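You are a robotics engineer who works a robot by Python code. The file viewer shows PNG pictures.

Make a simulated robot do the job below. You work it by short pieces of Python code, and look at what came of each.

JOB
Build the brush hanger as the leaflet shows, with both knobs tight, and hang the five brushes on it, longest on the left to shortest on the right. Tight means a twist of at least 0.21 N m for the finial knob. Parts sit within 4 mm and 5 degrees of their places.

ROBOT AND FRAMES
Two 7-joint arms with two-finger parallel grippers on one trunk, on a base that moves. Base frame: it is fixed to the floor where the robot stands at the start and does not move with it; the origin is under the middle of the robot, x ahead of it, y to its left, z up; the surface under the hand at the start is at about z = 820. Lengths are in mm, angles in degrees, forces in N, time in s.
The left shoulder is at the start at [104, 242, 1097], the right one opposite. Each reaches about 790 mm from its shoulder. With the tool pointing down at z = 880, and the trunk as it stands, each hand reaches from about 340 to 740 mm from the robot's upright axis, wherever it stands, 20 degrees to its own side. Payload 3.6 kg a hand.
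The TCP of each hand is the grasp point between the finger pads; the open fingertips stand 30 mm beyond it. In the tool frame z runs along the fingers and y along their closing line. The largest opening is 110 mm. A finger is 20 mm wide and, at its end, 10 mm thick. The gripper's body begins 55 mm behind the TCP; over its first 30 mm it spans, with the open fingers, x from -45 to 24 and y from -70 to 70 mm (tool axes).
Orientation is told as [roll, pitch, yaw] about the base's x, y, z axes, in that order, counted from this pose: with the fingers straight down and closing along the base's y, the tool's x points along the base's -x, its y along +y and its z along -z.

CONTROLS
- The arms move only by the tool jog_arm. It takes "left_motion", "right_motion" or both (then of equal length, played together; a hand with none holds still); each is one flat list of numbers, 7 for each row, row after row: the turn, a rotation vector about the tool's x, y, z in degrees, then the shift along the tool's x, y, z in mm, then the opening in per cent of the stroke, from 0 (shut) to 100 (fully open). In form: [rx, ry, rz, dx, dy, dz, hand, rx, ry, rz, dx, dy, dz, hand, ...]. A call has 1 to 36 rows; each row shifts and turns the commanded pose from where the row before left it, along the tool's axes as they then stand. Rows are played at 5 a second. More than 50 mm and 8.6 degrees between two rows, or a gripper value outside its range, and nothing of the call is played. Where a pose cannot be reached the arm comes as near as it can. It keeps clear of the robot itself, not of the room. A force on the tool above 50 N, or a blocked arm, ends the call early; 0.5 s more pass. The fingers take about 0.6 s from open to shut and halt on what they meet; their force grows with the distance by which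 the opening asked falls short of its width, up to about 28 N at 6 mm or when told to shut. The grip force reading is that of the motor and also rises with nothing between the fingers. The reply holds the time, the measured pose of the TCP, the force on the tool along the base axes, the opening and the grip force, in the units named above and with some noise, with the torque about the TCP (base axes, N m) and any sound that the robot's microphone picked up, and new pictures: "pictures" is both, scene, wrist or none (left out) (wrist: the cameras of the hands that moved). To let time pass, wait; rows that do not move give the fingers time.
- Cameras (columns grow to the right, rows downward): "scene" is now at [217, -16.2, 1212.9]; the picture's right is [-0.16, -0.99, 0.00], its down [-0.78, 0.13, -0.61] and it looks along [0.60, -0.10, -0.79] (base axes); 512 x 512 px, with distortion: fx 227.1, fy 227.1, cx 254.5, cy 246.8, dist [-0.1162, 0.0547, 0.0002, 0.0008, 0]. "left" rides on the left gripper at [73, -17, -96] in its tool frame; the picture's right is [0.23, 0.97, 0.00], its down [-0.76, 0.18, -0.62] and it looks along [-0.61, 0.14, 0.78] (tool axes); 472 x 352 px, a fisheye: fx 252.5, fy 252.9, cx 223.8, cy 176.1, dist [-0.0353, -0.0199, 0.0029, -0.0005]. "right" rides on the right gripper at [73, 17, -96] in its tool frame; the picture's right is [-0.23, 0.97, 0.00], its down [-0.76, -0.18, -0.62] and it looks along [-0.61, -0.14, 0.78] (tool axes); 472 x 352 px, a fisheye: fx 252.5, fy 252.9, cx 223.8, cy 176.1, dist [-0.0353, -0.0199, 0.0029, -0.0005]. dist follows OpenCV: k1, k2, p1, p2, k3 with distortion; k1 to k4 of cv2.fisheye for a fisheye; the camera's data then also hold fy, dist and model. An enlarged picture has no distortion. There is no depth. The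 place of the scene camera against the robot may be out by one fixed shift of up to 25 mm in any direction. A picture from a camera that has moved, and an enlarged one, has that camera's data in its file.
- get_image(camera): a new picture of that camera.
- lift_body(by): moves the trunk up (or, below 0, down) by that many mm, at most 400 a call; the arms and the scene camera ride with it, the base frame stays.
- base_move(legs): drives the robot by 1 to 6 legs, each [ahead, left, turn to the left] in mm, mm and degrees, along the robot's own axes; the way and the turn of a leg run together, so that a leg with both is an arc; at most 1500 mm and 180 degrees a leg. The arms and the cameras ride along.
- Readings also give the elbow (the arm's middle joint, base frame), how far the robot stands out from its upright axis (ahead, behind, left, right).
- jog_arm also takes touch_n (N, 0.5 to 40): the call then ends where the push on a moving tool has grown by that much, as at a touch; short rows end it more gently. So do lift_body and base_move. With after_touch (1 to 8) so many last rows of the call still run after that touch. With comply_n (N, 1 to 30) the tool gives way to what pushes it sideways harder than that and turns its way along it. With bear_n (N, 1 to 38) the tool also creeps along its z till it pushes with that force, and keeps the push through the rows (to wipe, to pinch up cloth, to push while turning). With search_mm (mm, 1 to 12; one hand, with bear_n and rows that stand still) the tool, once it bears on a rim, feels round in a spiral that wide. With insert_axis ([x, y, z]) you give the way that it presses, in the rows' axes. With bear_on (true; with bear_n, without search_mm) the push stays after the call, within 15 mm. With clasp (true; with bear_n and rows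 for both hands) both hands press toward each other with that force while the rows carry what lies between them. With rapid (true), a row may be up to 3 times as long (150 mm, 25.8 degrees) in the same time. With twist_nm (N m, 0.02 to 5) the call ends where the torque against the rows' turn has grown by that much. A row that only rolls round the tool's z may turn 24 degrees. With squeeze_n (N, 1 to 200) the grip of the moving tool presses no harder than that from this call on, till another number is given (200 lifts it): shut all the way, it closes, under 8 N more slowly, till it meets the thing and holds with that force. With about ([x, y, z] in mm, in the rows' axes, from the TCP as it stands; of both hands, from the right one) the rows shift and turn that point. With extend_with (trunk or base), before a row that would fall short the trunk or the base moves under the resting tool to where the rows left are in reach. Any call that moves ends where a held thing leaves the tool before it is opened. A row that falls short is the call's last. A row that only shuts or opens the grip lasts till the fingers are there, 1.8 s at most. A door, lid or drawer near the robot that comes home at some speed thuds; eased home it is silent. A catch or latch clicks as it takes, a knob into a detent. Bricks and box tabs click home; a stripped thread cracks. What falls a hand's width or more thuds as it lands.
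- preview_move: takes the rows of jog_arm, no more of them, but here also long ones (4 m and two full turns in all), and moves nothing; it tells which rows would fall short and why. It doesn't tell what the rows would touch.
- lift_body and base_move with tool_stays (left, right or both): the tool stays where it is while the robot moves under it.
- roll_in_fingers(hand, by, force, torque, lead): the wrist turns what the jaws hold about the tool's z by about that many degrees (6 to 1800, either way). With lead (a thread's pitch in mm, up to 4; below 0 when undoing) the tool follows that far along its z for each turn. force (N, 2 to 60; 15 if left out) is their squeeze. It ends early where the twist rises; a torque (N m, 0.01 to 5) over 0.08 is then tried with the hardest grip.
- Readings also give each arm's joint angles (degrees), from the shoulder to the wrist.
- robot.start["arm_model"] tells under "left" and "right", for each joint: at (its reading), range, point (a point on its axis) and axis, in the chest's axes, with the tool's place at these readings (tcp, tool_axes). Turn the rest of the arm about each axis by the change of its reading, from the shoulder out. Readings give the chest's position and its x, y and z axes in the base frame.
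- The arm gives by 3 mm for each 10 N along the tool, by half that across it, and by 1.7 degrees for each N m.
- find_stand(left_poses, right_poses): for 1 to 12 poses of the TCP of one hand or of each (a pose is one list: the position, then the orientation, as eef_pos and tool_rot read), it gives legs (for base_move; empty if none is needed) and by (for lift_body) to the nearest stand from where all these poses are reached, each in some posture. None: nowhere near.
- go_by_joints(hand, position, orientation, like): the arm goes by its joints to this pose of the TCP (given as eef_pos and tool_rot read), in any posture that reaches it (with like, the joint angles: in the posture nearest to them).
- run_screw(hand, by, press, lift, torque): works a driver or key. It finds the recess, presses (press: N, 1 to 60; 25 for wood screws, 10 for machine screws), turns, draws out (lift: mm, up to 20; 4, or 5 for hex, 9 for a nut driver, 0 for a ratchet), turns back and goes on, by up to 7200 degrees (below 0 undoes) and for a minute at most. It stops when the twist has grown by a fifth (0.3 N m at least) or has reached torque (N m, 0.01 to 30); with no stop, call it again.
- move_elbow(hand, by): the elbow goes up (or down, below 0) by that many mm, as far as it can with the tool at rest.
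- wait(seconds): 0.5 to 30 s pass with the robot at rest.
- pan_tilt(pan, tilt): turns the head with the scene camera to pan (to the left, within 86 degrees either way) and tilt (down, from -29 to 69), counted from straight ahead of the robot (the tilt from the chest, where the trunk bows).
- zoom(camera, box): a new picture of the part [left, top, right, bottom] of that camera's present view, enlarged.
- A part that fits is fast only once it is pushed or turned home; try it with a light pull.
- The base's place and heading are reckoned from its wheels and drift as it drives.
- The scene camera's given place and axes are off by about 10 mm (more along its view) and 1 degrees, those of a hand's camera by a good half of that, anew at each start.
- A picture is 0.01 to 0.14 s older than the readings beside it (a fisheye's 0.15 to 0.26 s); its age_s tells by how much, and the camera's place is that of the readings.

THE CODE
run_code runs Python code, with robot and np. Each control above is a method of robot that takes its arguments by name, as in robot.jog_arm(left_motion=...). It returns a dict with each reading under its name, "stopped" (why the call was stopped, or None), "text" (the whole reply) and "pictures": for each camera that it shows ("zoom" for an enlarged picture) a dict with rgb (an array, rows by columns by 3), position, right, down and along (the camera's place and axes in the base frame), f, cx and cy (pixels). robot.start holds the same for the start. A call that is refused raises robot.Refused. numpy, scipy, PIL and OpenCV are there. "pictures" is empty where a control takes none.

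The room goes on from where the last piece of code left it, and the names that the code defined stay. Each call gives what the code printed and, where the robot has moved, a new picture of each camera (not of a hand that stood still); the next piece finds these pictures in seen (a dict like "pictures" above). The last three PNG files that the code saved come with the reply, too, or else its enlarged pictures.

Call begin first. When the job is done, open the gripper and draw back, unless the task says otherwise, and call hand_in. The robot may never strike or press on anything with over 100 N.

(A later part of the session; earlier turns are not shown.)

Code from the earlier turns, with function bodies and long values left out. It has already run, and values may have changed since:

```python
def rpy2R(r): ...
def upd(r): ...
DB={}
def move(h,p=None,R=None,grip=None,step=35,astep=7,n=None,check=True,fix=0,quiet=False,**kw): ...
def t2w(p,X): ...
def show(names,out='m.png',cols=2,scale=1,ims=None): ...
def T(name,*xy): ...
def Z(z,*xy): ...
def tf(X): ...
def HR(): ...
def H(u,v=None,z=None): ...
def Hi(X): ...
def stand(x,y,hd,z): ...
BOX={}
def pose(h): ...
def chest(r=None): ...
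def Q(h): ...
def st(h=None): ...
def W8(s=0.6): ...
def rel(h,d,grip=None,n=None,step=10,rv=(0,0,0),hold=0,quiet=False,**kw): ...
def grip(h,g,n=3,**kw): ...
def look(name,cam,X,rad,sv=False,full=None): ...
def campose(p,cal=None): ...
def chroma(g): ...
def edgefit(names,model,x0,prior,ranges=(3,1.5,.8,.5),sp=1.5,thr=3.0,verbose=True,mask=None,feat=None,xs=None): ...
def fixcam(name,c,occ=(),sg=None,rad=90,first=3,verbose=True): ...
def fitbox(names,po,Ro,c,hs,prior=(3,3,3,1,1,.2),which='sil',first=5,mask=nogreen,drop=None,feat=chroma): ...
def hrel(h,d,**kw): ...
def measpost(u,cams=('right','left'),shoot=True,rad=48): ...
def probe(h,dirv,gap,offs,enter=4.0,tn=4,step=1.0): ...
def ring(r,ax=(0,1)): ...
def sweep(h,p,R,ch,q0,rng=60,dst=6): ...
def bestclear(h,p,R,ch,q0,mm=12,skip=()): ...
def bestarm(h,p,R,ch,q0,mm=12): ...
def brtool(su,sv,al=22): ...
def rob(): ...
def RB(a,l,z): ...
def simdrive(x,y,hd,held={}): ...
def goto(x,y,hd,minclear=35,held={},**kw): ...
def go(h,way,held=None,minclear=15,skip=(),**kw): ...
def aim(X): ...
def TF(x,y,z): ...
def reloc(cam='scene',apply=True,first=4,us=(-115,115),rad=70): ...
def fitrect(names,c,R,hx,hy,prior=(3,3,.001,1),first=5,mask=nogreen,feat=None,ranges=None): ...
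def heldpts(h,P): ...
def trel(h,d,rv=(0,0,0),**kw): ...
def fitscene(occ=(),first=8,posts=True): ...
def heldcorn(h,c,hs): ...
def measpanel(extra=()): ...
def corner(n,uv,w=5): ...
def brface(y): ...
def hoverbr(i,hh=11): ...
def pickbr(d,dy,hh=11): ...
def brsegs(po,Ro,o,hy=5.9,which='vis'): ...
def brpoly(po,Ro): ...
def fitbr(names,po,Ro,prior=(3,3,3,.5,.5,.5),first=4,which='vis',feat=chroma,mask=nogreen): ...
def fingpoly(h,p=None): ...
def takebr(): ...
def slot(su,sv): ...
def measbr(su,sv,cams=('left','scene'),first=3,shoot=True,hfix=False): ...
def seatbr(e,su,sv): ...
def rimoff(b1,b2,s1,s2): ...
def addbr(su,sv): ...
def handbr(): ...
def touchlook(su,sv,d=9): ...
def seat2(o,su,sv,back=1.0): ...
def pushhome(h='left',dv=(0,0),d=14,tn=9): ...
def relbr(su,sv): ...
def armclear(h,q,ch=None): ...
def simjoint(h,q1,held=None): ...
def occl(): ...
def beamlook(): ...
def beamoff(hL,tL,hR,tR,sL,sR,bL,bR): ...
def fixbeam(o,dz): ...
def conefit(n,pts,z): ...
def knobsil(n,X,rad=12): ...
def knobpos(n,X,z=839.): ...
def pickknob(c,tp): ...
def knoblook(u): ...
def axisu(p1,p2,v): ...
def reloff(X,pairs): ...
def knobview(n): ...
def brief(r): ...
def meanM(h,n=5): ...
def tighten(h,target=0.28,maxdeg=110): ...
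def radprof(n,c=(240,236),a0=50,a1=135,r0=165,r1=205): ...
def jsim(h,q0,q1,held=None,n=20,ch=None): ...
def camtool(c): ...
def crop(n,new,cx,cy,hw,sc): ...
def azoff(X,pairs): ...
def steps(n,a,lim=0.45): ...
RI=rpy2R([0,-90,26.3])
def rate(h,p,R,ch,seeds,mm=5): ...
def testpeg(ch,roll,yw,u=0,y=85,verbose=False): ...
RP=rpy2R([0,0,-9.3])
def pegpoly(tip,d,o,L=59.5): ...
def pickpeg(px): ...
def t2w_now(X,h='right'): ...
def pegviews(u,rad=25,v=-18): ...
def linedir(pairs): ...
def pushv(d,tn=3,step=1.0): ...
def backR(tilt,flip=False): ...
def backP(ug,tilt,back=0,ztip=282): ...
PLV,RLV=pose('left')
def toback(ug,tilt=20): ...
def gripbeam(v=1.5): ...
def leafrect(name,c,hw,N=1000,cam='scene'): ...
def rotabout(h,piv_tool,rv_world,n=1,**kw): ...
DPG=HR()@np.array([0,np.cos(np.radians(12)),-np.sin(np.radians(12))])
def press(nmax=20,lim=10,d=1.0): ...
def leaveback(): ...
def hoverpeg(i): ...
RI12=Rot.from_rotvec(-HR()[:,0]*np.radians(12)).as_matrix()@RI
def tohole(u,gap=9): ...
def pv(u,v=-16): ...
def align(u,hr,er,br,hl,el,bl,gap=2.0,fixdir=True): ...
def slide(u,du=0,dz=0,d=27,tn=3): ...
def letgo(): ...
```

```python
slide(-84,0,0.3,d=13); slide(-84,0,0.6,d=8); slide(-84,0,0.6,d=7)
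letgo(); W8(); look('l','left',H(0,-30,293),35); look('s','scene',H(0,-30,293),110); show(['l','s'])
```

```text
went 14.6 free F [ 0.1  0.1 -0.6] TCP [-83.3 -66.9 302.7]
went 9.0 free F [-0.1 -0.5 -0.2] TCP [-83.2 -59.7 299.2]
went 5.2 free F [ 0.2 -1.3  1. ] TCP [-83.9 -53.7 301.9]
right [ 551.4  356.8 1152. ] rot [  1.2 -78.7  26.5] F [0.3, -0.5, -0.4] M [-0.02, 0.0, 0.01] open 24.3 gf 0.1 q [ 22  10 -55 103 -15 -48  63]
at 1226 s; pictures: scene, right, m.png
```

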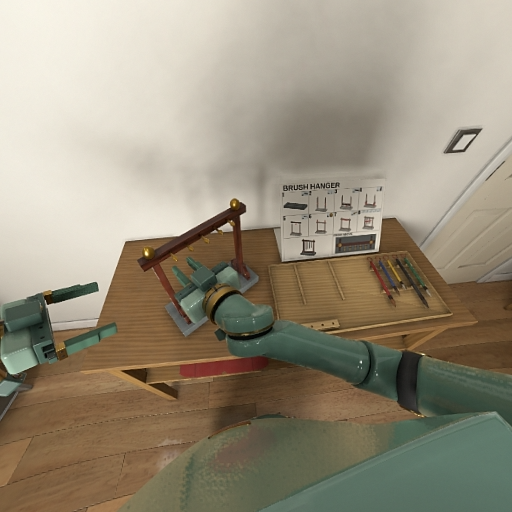

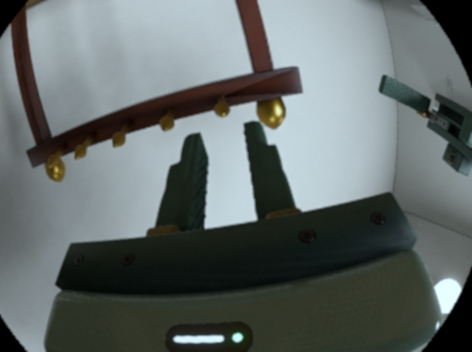

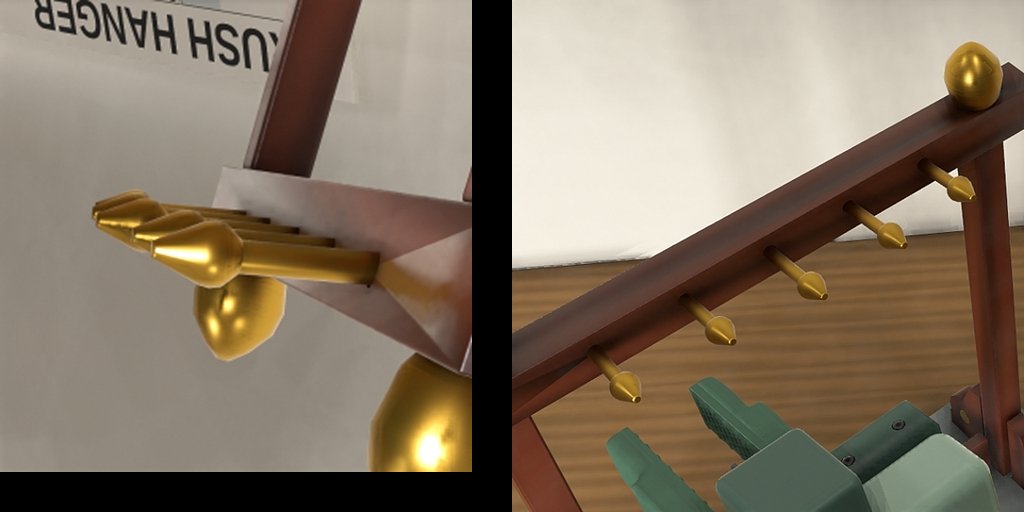

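```python
def poke(u,tn=3):
    tip=H(u+4.5,-58,298.5)
    move('right',tip-DPG*(30+10),RI12,grip=0,quiet=True); W8()
    a=pose('right')[0]; d=HR()@np.array([0,np.cos(np.radians(6)),-np.sin(np.radians(6))])
    r=rel('right',d*28,step=1.2,touch_n=tn,hold=1,quiet=True); b=W8()
    print(u,'went',round((pose('right')[0]-a)@d,1),'stop' if r['stopped'] else 'free','F',(np.array(b['right_mean force'])@HR()).round(1),'TCP',Hi(pose('right')[0]).round(1))
    look('p%d'%u,'left',H(u,-30,293),30)
    rel('right',-d*8,step=1.5,quiet=True); rel('right',-d*22,step=10,quiet=True)
grip('right',0)
poke(0); poke(42)
W8(); look('l','left',H(0,-30,293),35); look('s','scene',H(0,-30,293),110); show(['p0','p42','l','s'])
```

```text
right [ 498.3  330.1 1163.6] rot [  1.2 -78.8  26.6] F [-0.3, -0.3, 0.5] M [0.0, 0.05, 0.0] open 0.0 gf 21.1 q [ 15  16 -56 116 -14 -54  62]
0 went 19.6 stop F [-0.4 -1.6  0.9] TCP [  4.2 -78.6 306. ]
42 went 19.1 stop F [-0.  -1.6  0.5] TCP [ 47.2 -78.9 303.1]
at 1246 s; pictures: scene, right, m.png
```

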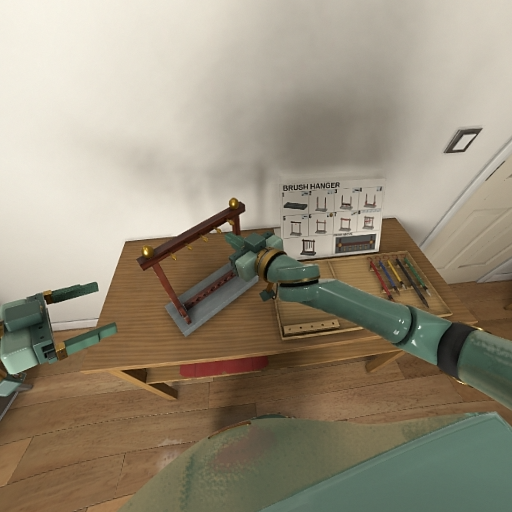

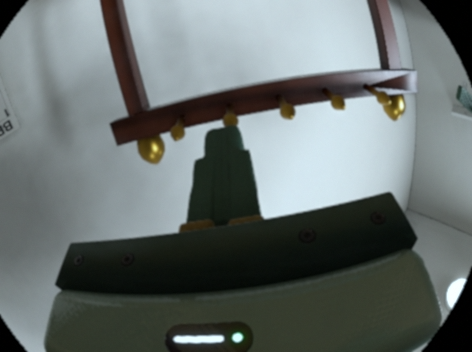

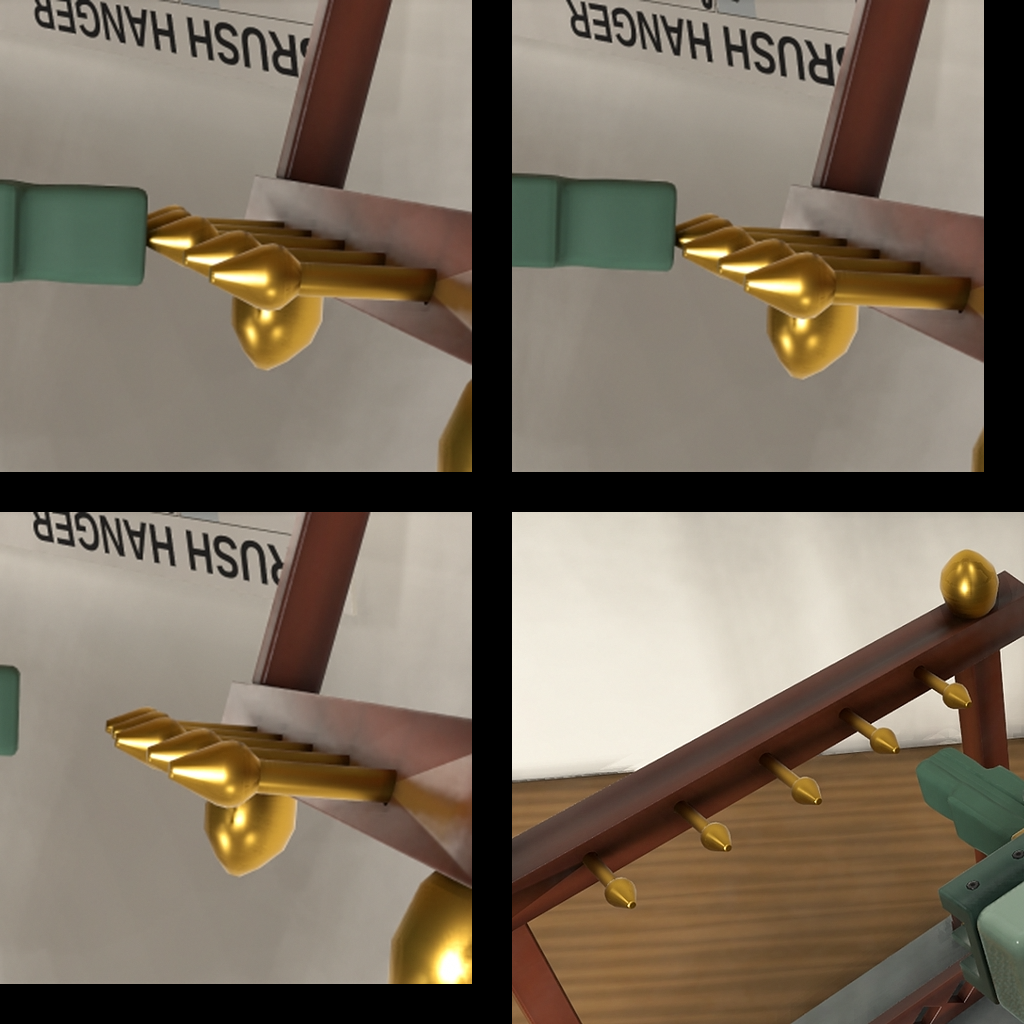

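```python
for u in (-84,-42,0,42,84): BOX['peg%d'%u]=(H(u,-32,294),HR(),np.array([6,21,9]))
BOX.pop('pegs')
toback(22,12)
```

```text
plan clear (68.8, 'hand-knobL') marg 21
left [ 642.7  288.5 1192.7] rot [ -0.1 -12.2 -63.8] F [-0.1, 0.2, 0.3] M [0.03, 0.01, -0.03] open 49.5 gf 0.1 q [  77   -1  -69   50  102 -102   14]
at 1252 s; pictures: scene, left, m.png
```

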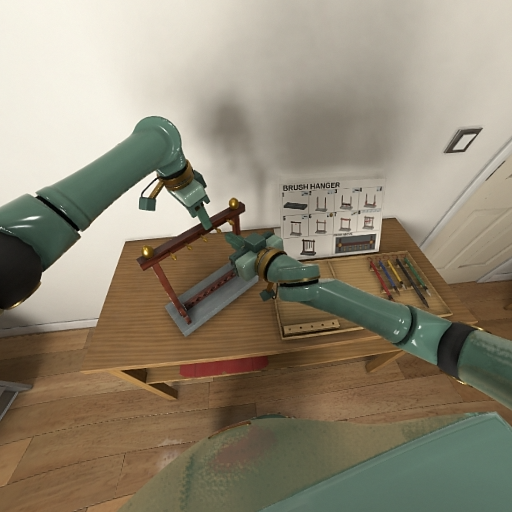

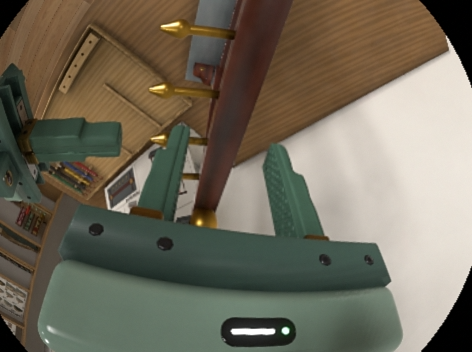

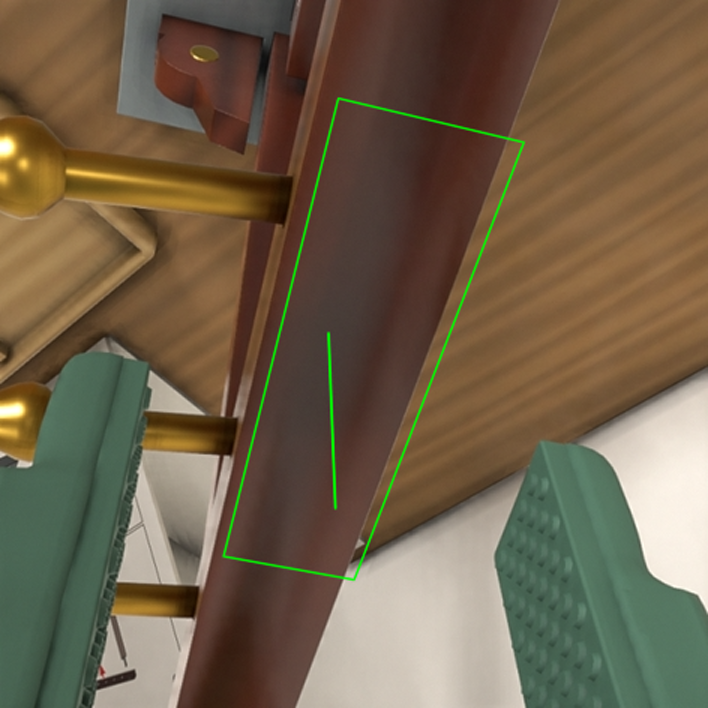

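```python
hs=Hi(Z(H(0,0,291)[2],(290,200),(235,436))); print(hs); c=Hi(t2w('a',[[0,0,23]])[0]); du=hs[:,0].mean()-c[0]; print(c,du)
assert abs(du)<5
hrel('left',[du,0,0],n=1,quiet=True)
gripbeam(0.5)
def poke(u,tn=8):
    tip=H(u+4.5,-58,298.0)
    move('right',tip-DPG*(30+10),RI12,grip=0,quiet=True); W8(); look('q%d'%u,'scene',H(u,-30,293),30)
    a=pose('right')[0]
    r=rel('right',DPG*24,step=1.0,touch_n=tn,hold=1,quiet=True); b=W8()
    print(u,'went',round((pose('right')[0]-a)@DPG,1),'stop' if r['stopped'] else 'free','F',(np.array(b['right_mean force'])@HR()).round(1),'TCP',Hi(pose('right')[0]).round(1))
    rel('right',-DPG*5,step=1.5,quiet=True); rel('right',-DPG*22,step=10,quiet=True); look('p%d'%u,'scene',H(u,-30,293),30)
poke(42); poke(0)
show(['q42','p42','q0','p0'])
```

```text
[[  0.49 -13.08 291.  ]
 [ 42.43 -13.03 291.  ]]
[ 22.27  -1.09 320.14] -0.8067535231489273
[ 17.37  -1.04 342.61]
left [ 643.7  290.  1162.5] rot [ -0.1 -12.2 -63.8] F [-0.3, -0.7, -0.6] M [-0.03, -0.01, 0.01] open 49.5 gf 0.0 q [ 74  -1 -70  48  98 -98  11]
left [ 643.6  291.  1160.6] rot [ -0.1 -12.2 -63.8] F [0.6, -1.0, 0.1] M [0.0, -0.02, -0.01] open 21.2 gf 28.3 q [ 74  -1 -70  48  98 -98  11]
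left F [0.26 0.26 0.12] right F [ 0.05 -0.1  -0.11]
42 went 17.5 stop F [ 0.1 -0.8  0.2] TCP [ 46.2 -78.3 303.2]
0 went 20.0 stop F [ 0.1 -1.   0.5] TCP [  4.4 -77.5 302.1]
at 1275 s; pictures: scene, right, left, m.png
```

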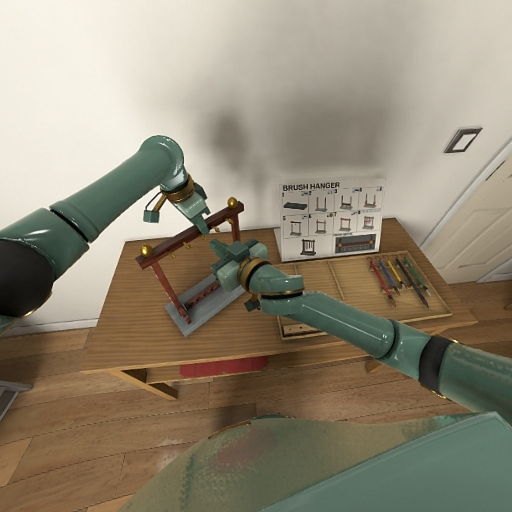

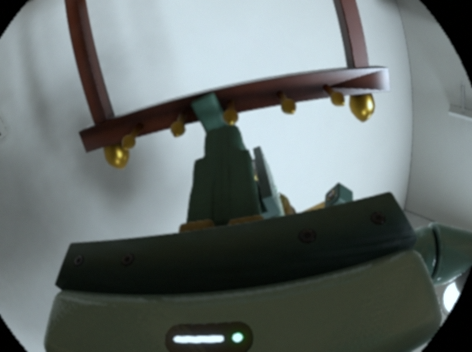

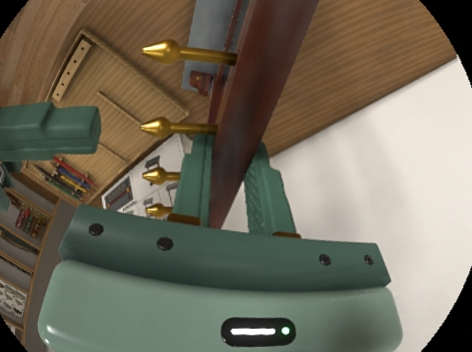

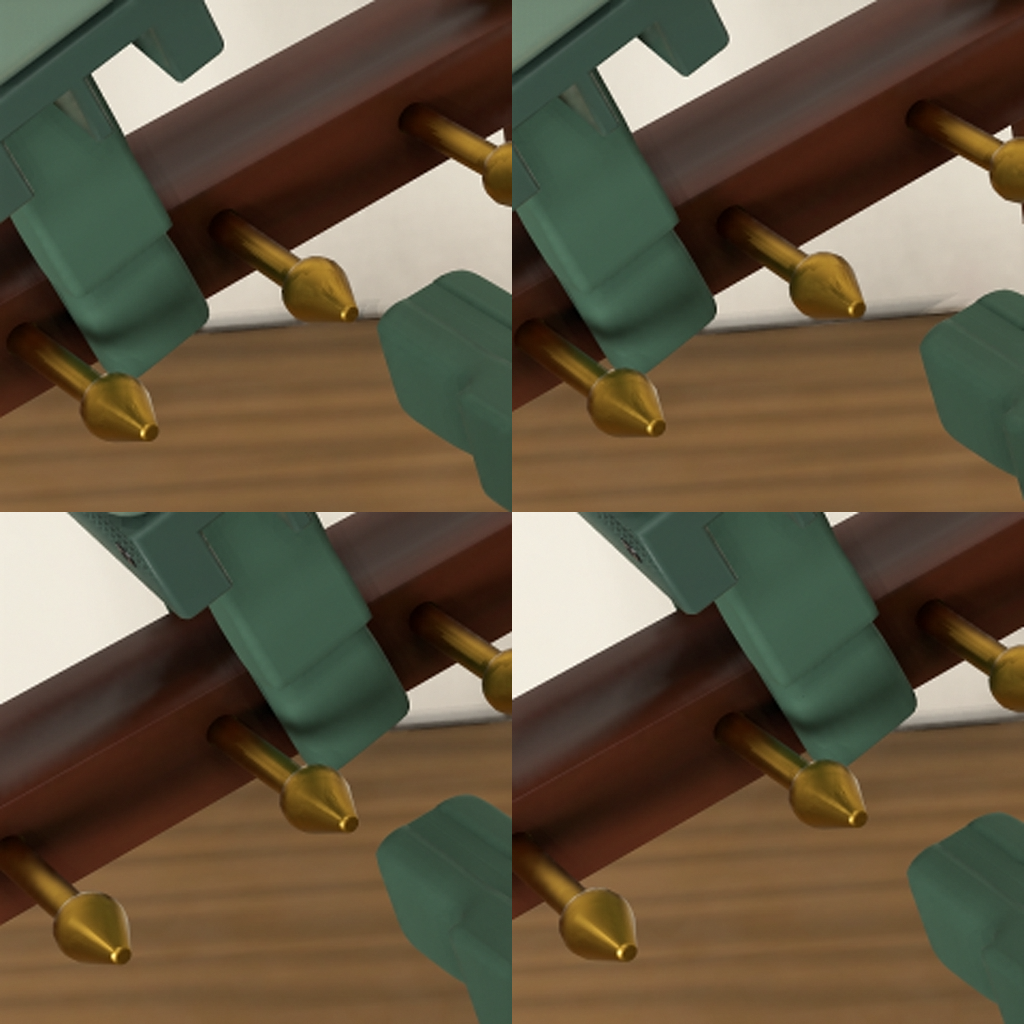

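```python
hrel('right',[60,-40,0],step=20)
W8()
look('a','left',H(-42,-30,293),30); look('b','left',H(0,-30,293),30); look('c','scene',H(-63,-30,293),45); look('d','scene',H(63,-30,293),45)
show(['a','b','c','d'])
```

```text
right [ 534.7  184.3 1158.1] rot [  0.3 -77.9  25.8] F [-0.6, 0.3, 0.0] M [-0.02, -0.02, 0.02] open 0.0 gf 21.0 q [ 12  37 -41 121  -3 -39  58]
at 1277 s; pictures: scene, right, m.png
```

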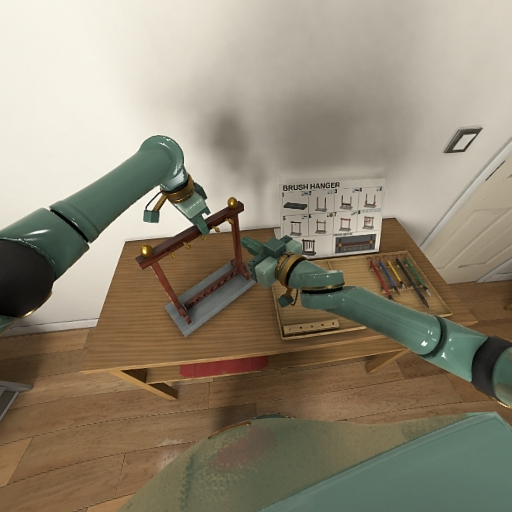

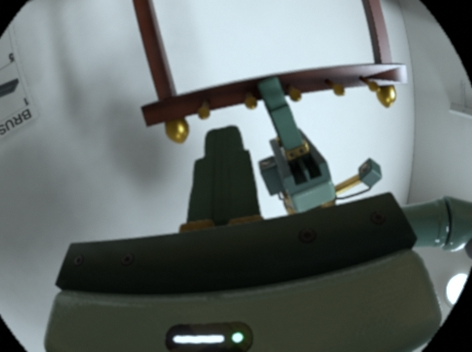

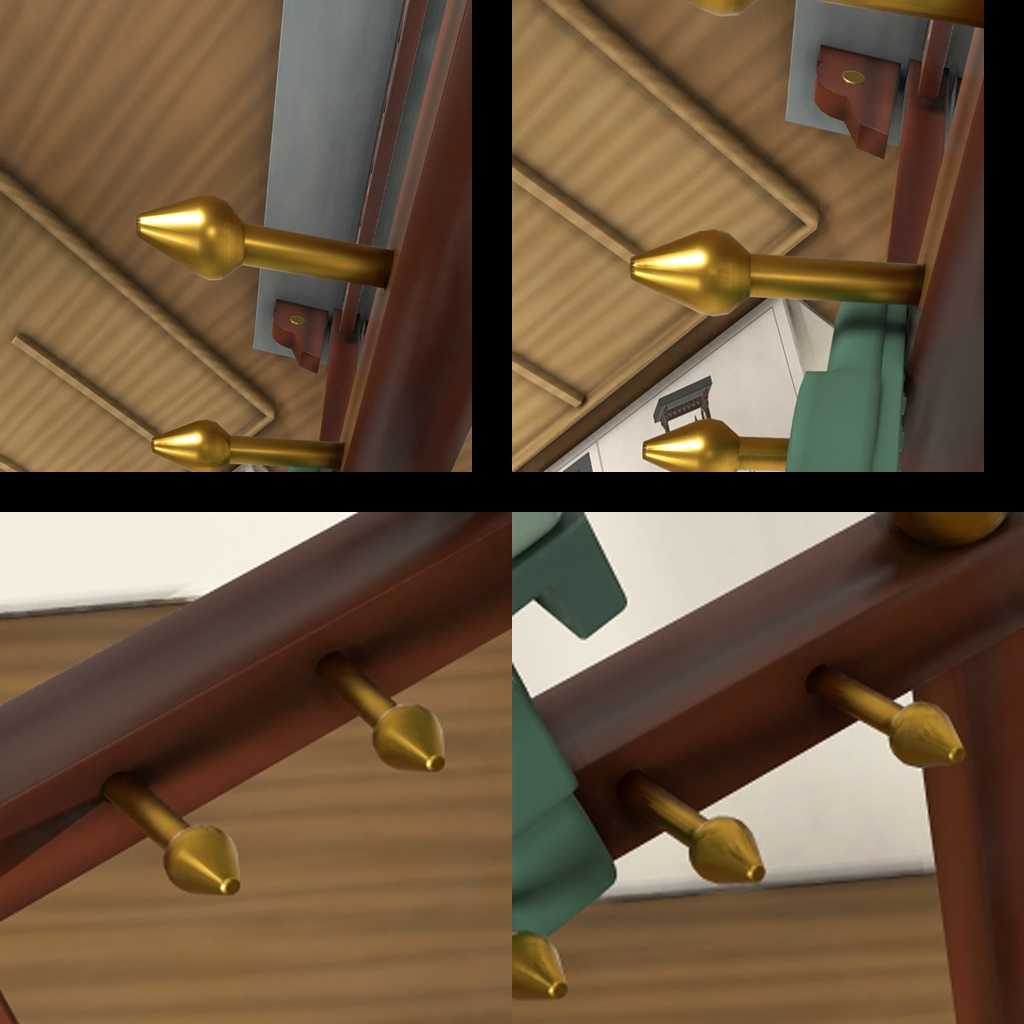

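```python
zz=H(0,0,0)[2]
for nm,t,e in [('-42 L',(138,226),(390,268)),('0 L',(631,268),(922,284))]:
    a=Hi(Z(zz+297.8,t))[0]; b=Hi(Z(zz+291,e))[0]; print(nm,a,b,a-b)
print(Hi(Z(zz+297.8,(643,452))))
for nm,t,e in [('-84',(231,886),(119,790)),('-42',(436,764),(333,667)),('42',(756,873),(633,788)),('84',(957,754),(822,681))]:
    a=Hi(Z(zz+297.8,t))[0]; b=Hi(Z(zz+291,e))[0]; print(nm,a,b,a-b)
print(Hi(Z(zz+297.8,(558,989))))
x=reloff(H(-42,-30,293),[((138,226),(390,268)),((436,764),(333,667))])
print(Hi(campose(DB['l'])[0]))
```

```text
-42 L [-41.36 -48.44 297.8 ] [-41.67  -8.56 291.  ] [  0.31 -39.88   6.8 ]
0 L [  2.17 -48.28 297.8 ] [  0.21  -8.39 291.  ] [  1.96 -39.89   6.8 ]
[[ 42.92 -48.11 297.8 ]]
-84 [-80.61 -54.75 297.8 ] [-83.13 -15.98 291.  ] [  2.52 -38.77   6.8 ]
-42 [-41.27 -54.34 297.8 ] [-40.75 -15.28 291.  ] [ -0.52 -39.06   6.8 ]
42 [ 43.07 -54.14 297.8 ] [ 43.15 -15.39 291.  ] [ -0.08 -38.75   6.8 ]
84 [ 87.02 -53.83 297.8 ] [ 85.3 -15.1 291. ] [  1.72 -38.73   6.8 ]
[[  2.72 -54.19 297.8 ]]
offset uvz [ -0.45 -38.96   7.59] res [0.32, 0.32]
[-401.36  -90.23  285.27]
at 1277 s; pictures: none, as the robot has not moved
```

```python
grip('left',45); hrel('left',[0,0,45],step=15); W8()
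look('a','left',H(-21,-30,293),60)
leaveback(); W8(); look('l','left',H(0,-30,293),35); show(['a','l'],scale=1.4)
```

```text
left [ 645.9  292.5 1159.9] rot [ -0.5 -12.3 -63.7] F [0.2, 0.8, 0.5] M [0.02, -0.04, -0.01] open 49.3 gf 0.1 q [ 74  -2 -69  46  98 -98  10]
left [ 645.7  293.4 1204.6] rot [ -0.4 -12.3 -63.7] F [0.0, -0.3, 0.8] M [0.02, 0.02, -0.02] open 49.3 gf 0.1 q [  78   -1  -68   49  103 -104   14]
plan clear (105.6, 'hand-knobL') marg 21
left [ 457.2  523.1 1171.5] rot [ -9.  -66.8 -54.8] F [0.1, -0.1, 0.4] M [0.0, -0.01, 0.0] open 110.2 gf 0.1 q [  1  62 -18 118 121 -44 -44]
at 1285 s; pictures: scene, left, m.png
```

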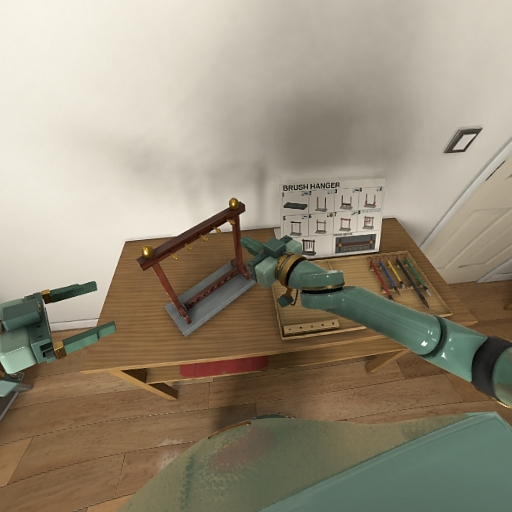

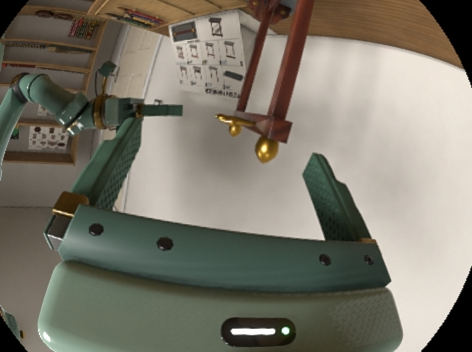

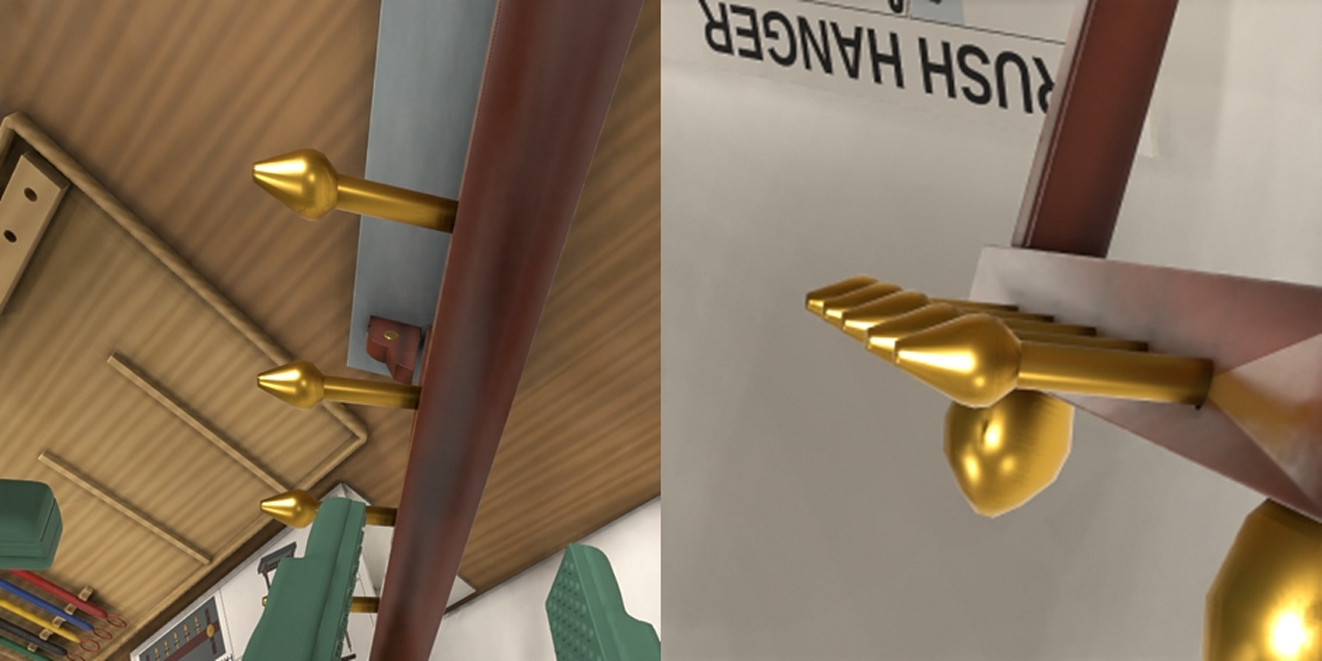

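```python
look('b','scene',TF(545,-305,840),150); show(['b'],scale=2)
RHG=RI
for S_ in [(90,130,0,1300),(80,100,10,1300),(100,160,-10,1300),(90,130,0,1220),(90,130,0,1380),(80,60,15,1260),(100,200,-10,1260)]:
    ch=stand(*S_); print(S_,tf([S_[0],S_[1],0])[0].round())
    print('   pick',[rate('right',TF(590,y,865),RP,ch,[[30,30,-40,80,80,-90,60]]) for y in (-235,-375)])
    print('   hang',[rate('right',H(u,-50,250),RHG,ch,[[20,10,-50,100,-15,-50,60],[40,10,-80,100,100,90,-120]]) for u in (-84,84)])
```

```text
(90, 130, 0, 1300) 68.0
   pick [((142, 'wrist-tray'), 66, [35, 49, -39, 68, 86, -94, 44]), ((142, 'wrist-tray'), 38, [39, 49, -28, 40, 84, -90, 13])]
   hang [((132, 'wrist-peg-84'), 10, [46, -13, -81, 78, -25, -69, 101]), ((132, 'wrist-peg84'), 36, [56, 13, -83, 94, -19, -61, 106])]
(80, 100, 10, 1300) 63.0
   pick [((142, 'wrist-tray'), 64, [19, 61, -32, 80, 89, -88, 51]), ((142, 'wrist-tray'), 57, [14, 63, -20, 59, 94, -84, 24])]
   hang [((132, 'wrist-peg-84'), 15, [58, -8, -89, 78, -12, -83, 116]), ((132, 'wrist-peg84'), 42, [56, 19, -82, 97, -16, -70, 110])]
(100, 160, -10, 1300) 73.0
   pick [((142, 'wrist-tray'), 49, [47, 35, -43, 51, 81, -95, 33]), None]
   hang [((132, 'wrist-peg-84'), 7, [45, -16, -85, 79, -26, -62, 98]), ((132, 'wrist-peg84'), 31, [54, 8, -82, 91, -22, -51, 100])]
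(90, 130, 0, 1220) 68.0
   pick [((142, 'wrist-tray'), 57, [41, 62, -42, 87, 99, -102, 56]), ((142, 'wrist-tray'), 63, [36, 64, -29, 65, 99, -100, 30])]
   hang [((132, 'wrist-peg-84'), 10, [63, -13, -84, 90, -5, -86, 102]), ((132, 'wrist-peg84'), 37, [64, 14, -77, 107, -3, -72, 96])]
(90, 130, 0, 1380) 68.0
   pick [((142, 'wrist-tray'), 40, [36, 35, -37, 42, 74, -81, 26]), None]
   hang [((132, 'wrist-peg-84'), 7, [38, -16, -81, 61, -44, -58, 113]), ((132, 'wrist-peg84'), 33, [52, 10, -92, 78, -33, -57, 124])]
(80, 60, 15, 1260) 69.0
   pick [((142, 'wrist-tray'), 47, [9, 74, -28, 97, 94, -83, 63]), ((142, 'wrist-tray'), 55, [-9, 52, 24, 81, 88, -109, 38])]
   hang [((132, 'wrist-peg-84'), 13, [62, -10, -84, 79, -7, -89, 112]), ((132, 'wrist-peg84'), 41, [57, 18, -76, 103, -9, -79, 104])]
(100, 200, -10, 1260) 66.0
   pick [((142, 'wrist-tray'), 54, [51, 41, -42, 56, 87, -101, 33]), None]
   hang [((132, 'wrist-peg-84'), 14, [52, -9, -85, 94, -15, -71, 95]), ((132, 'wrist-peg84'), 39, [62, 16, -83, 103, -13, -56, 99])]
at 1285 s; pictures: m.png
```

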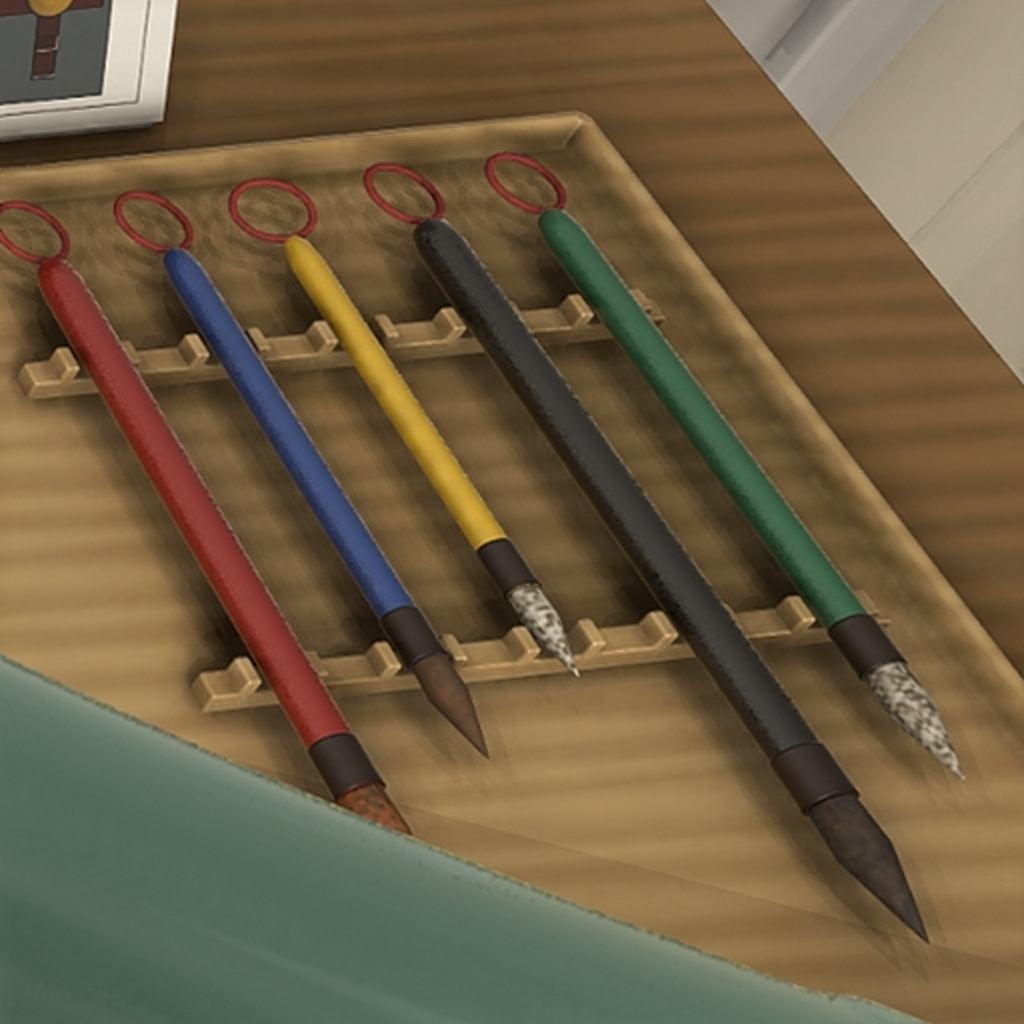

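```python
for S_ in [(80,140,10,1260),(90,150,8,1260),(80,120,15,1260)]:
    ch=stand(*S_); print(S_,tf([S_[0],S_[1],0])[0].round())
    print('   pick',[rate('right',TF(590,y,865),RP,ch,[[30,30,-40,80,80,-90,60]]) for y in (-235,-375)])
    print('   hang',[rate('right',H(u,-50,250),RHG,ch,[[20,10,-50,100,-15,-50,60]]) for u in (-84,84)])
    print('   left',rate('left',PLV,RLV,ch,[Q('left'),[30,60,-30,90,130,-60,-30]]))
```

```text
(80, 140, 10, 1260) 56.0
   pick [((142, 'wrist-tray'), 61, [16, 69, -27, 83, 96, -88, 48]), ((142, 'wrist-tray'), 56, [12, 68, -14, 58, 100, -88, 20])]
   hang [((132, 'wrist-peg-84'), 23, [62, 0, -88, 95, -4, -92, 112]), ((83, 'upper-tray'), 34, [31, 13, -45, 110, -15, -54, 65])]
   left ((255, 'wrist-beam'), 17, [26, 52, 7, 104, 147, -104, -12])
(90, 150, 8, 1260) 65.0
   pick [((142, 'wrist-tray'), 61, [19, 68, -28, 83, 96, -90, 47]), ((142, 'wrist-tray'), 54, [17, 67, -16, 56, 99, -90, 18])]
   hang [((132, 'wrist-peg-84'), 22, [57, -1, -84, 97, -8, -89, 107]), ((82, 'upper-tray'), 32, [30, 13, -46, 112, -14, -54, 64])]
   left ((255, 'wrist-beam'), 17, [18, 53, 14, 109, 147, -102, -12])
(80, 120, 15, 1260) 60.0
   pick [((142, 'wrist-tray'), 54, [1, 78, -22, 90, 99, -77, 51]), ((142, 'wrist-tray'), 59, [-7, 57, 22, 67, 89, -102, 25])]
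   hang [((132, 'wrist-peg-84'), 24, [57, 1, -81, 95, -8, -92, 108]), ((75, 'upper-tray'), 32, [29, 14, -43, 112, -17, -57, 66])]
   left ((255, 'wrist-beam'), 17, [38, 44, 1, 96, 147, -115, -8])
at 1285 s; pictures: none, as the robot has not moved
```

```python
go('right',[(np.array([490,90,1150]),rpy2R([0,-50,10])),(np.array([500,0,1150]),RP)],grip=30)
go('left',[(PLV+[-30,40,110],RLV)])
goto(80,140,10)
r=upd(robot.lift_body(by=1290-chest()[0][2])); print(chest()[0]); st('left'); st('right')
aim(H(0,0,200))
```

```text
plan clear (155.4, 'hand-peg0') marg 9
right [ 500.3    0.6 1148.6] rot [ 0.1  0.7 -9.6] F [0.5, 0.5, -0.7] M [-0.01, 0.01, 0.02] open 33.0 gf 0.1 q [  46   50  -44  105  113 -131   98]
plan clear (193.4, 'hand-beam') marg 16
left [ 426.4  563.4 1280.3] rot [ -7.8 -66.1 -55.7] F [-0.2, 0.5, -0.4] M [-0.01, -0.01, -0.01] open 110.2 gf 0.0 q [-26  75  21 129 136 -49 -38]
drive clear (164.5, 'right hand-peg84')
[ 92.  142.8  10. ] None [99.4, 143.3, 1421.8]
[ 116.88  145.18 1290.1 ]
left [ 392.4  457.7 1148.1] rot [ -8.2 -66.2 -46. ] F [-1.4, -0.6, 0.3] M [-0.05, 0.02, 0.01] open 110.2 gf 0.0 q [-18  62  24 132 130 -63 -25]
right [ 561.   -84.7 1017.4] rot [-0.2  0.4  0.2] F [0.6, 0.2, -0.7] M [-0.02, 0.0, -0.01] open 33.0 gf 0.1 q [  66   60  -70  110  112 -110   93]
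at 1296 s; pictures: scene, right, left
```

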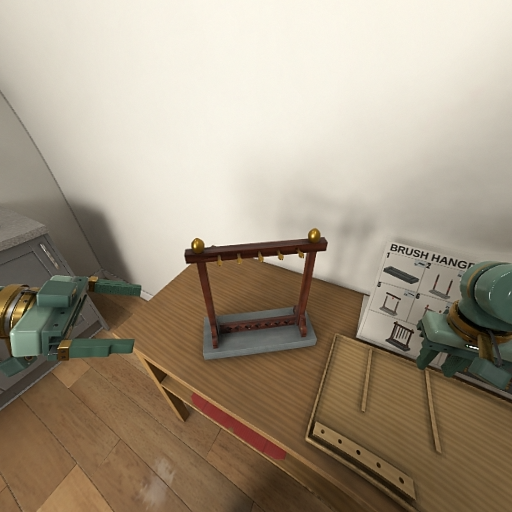

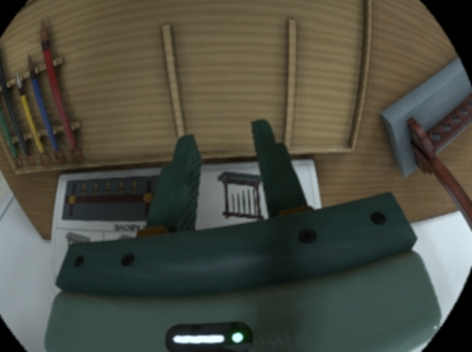

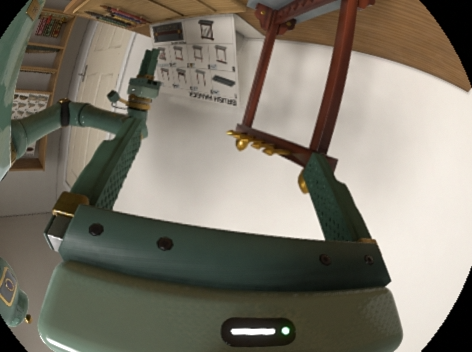

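```python
go('right',[(np.array([480,30,1060]),RP)]); W8(); x=reloc('right',first=12); fitscene(first=10)
go('left',[(PLV,RLV)])
```

```text
plan clear (143.1, 'hand-peg84') marg 18
right [ 480.3   28.5 1062. ] rot [ 0.  -0.2 -9.5] F [0.0, 0.0, 0.2] M [0.05, 0.05, 0.0] open 33.0 gf 0.1 q [  79   48  -80  126  120 -116  136]
fit [ 0.9  -0.77  0.    0.15] n [91, 122] med 0.12
fit [-0.03  0.01 -0.02 -0.   -0.03 -0.01] n [157, 141, 56, 56] med 0.10
scene cal [11.7  -2.    9.44 -0.11 -0.22  0.68]
plan clear (160.4, 'hand-beam') marg 11
left [ 456.7  523.  1172. ] rot [ -7.9 -66.4 -56. ] F [0.1, 0.0, 0.7] M [0.0, 0.0, -0.04] open 110.2 gf 0.1 q [ 19  69  -6 105 152 -80 -36]
at 1299 s; pictures: scene, right, left, rl.png
```

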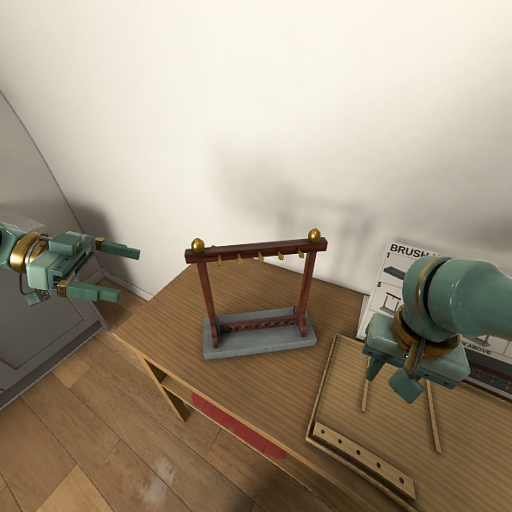

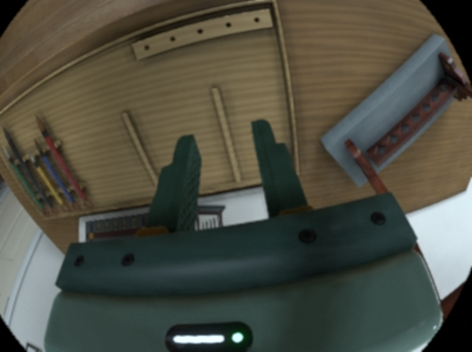

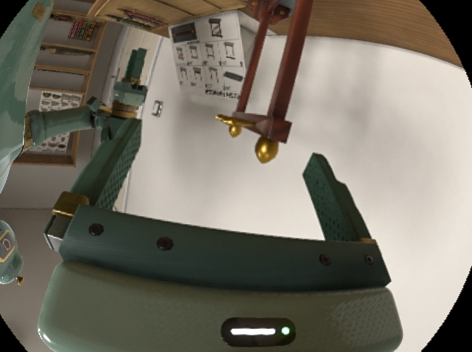

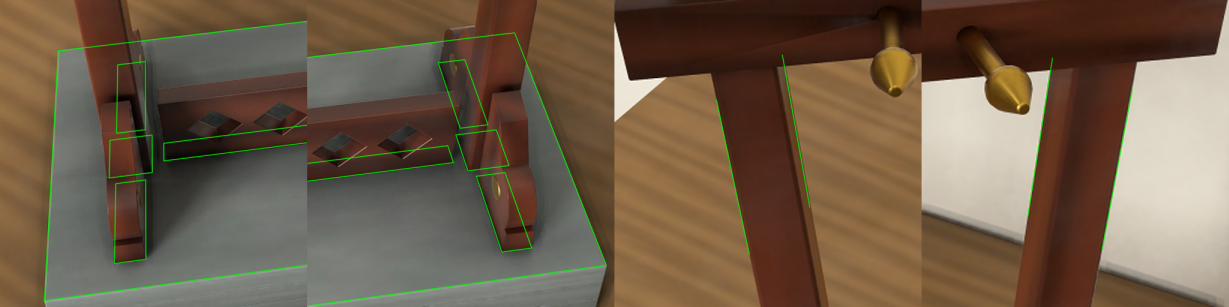

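```python
go('right',[(TF(585,-300,1010),RP)],grip=100); W8(); look('B1','right',TF(550,-305,840),135)
go('right',[(TF(550,-270,990),rpy2R([0,0,50]))]); W8(); look('B2','right',TF(550,-305,840),135)
show(['B1','B2'],scale=2,cols=1)
```

```text
plan clear (169.6, 'hand-peg84') marg 16
right [ 529.3 -390.5 1008.7] rot [ 0.3  0.  -9.3] F [0.3, -0.9, 0.7] M [-0.01, 0.02, -0.01] open 109.9 gf 0.0 q [ 58  91 -72  87 117 -86  40]
plan clear (164.5, 'hand-leaf') marg 45
right [ 499.  -355.3  990.4] rot [-0.1  0.  49.8] F [-0.4, -0.5, 0.2] M [0.02, -0.05, 0.01] open 109.9 gf 0.1 q [ 54  95 -74  99 112 -78 -13]
at 1306 s; pictures: scene, right, m.png
```

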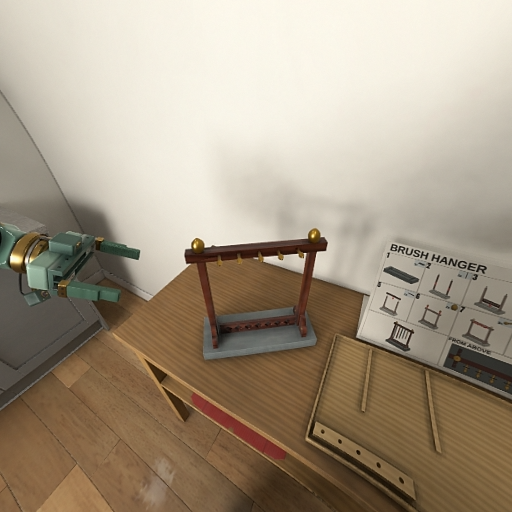

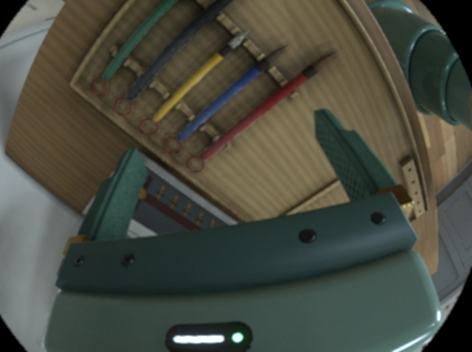

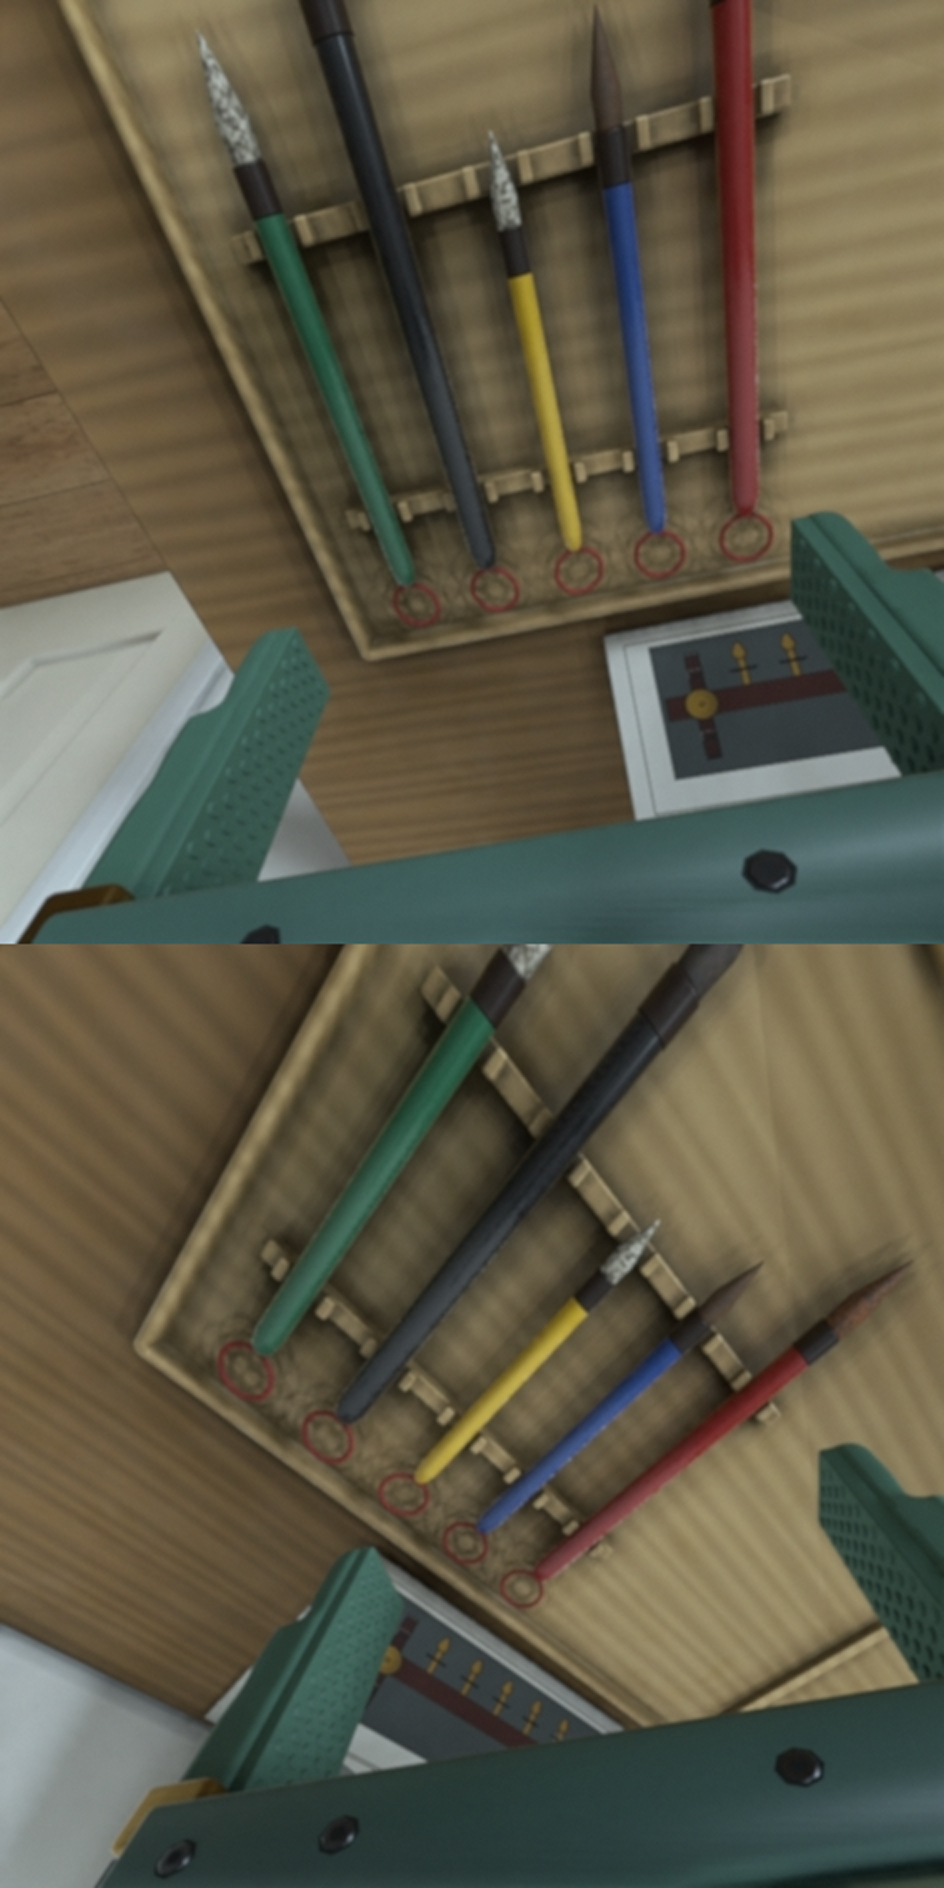

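```python
CN=['green','black','yellow','blue','red']
ra=[(417,604),(496,589),(579,570),(660,553),(746,536)]; rb=[(245,1371),(328,1436),(403,1494),(465,1542),(522,1588)]
RC={}
for n,a,b in zip(CN,ra,rb): RC[n]=T(n,a,b); print('    ',tf(RC[n]))
TPS={'yellow':T('ytip',(491,130),(659,1221)),'blue':T('btip',(597,3),(763,1263))}
for k in TPS: print(k,tf(TPS[k]))
print('rest1',tf(T('r',(350,517),(270,1250))),'rest2',tf(T('r',(243,248),(432,980))))
go('right',[(TF(520,-305,960),RP)]); W8(); look('B3','right',TF(470,-305,840),110)
show(['B3'],scale=2)
```

```text
green [ 582.58 -472.99  830.51] res 0.62 gain 10.4
     [ 651.36 -372.62  830.51]
black [ 590.37 -435.01  828.27] res 0.35 gain 9.8
     [ 652.91 -333.88  828.27]
yellow [ 595.6  -395.02  829.46] res 0.59 gain 9.4
     [ 651.6  -293.58  829.46]
blue [ 602.39 -357.62  827.83] res 0.56 gain 9.5
     [ 652.27 -255.57  827.83]
red [ 607.11 -319.67  831.46] res 0.53 gain 9.6
     [ 650.79 -217.36  831.46]
ytip [ 439.1  -369.18  833.54] res 0.40 gain 8.6
btip [ 425.43 -329.31  834.76] res 0.63 gain 8.4
yellow [ 492.99 -293.37  833.54]
blue [ 473.06 -256.23  834.76]
r [ 532.58 -478.82  832.15] res 0.47 gain 10.4
r [ 433.97 -467.21  815.74] res 0.36 gain 11.5
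rest1 [ 602.96 -386.46  832.15] rest2 [ 503.77 -390.93  815.74]
plan clear (160.0, 'hand-tray') marg 45
right [ 464.7 -384.5  959.9] rot [ 0.1  0.  -9.3] F [-0.4, 0.2, -0.4] M [0.04, -0.01, 0.03] open 109.9 gf 0.1 q [ 47 100 -76 100 111 -67  37]
at 1308 s; pictures: scene, right, m.png
```

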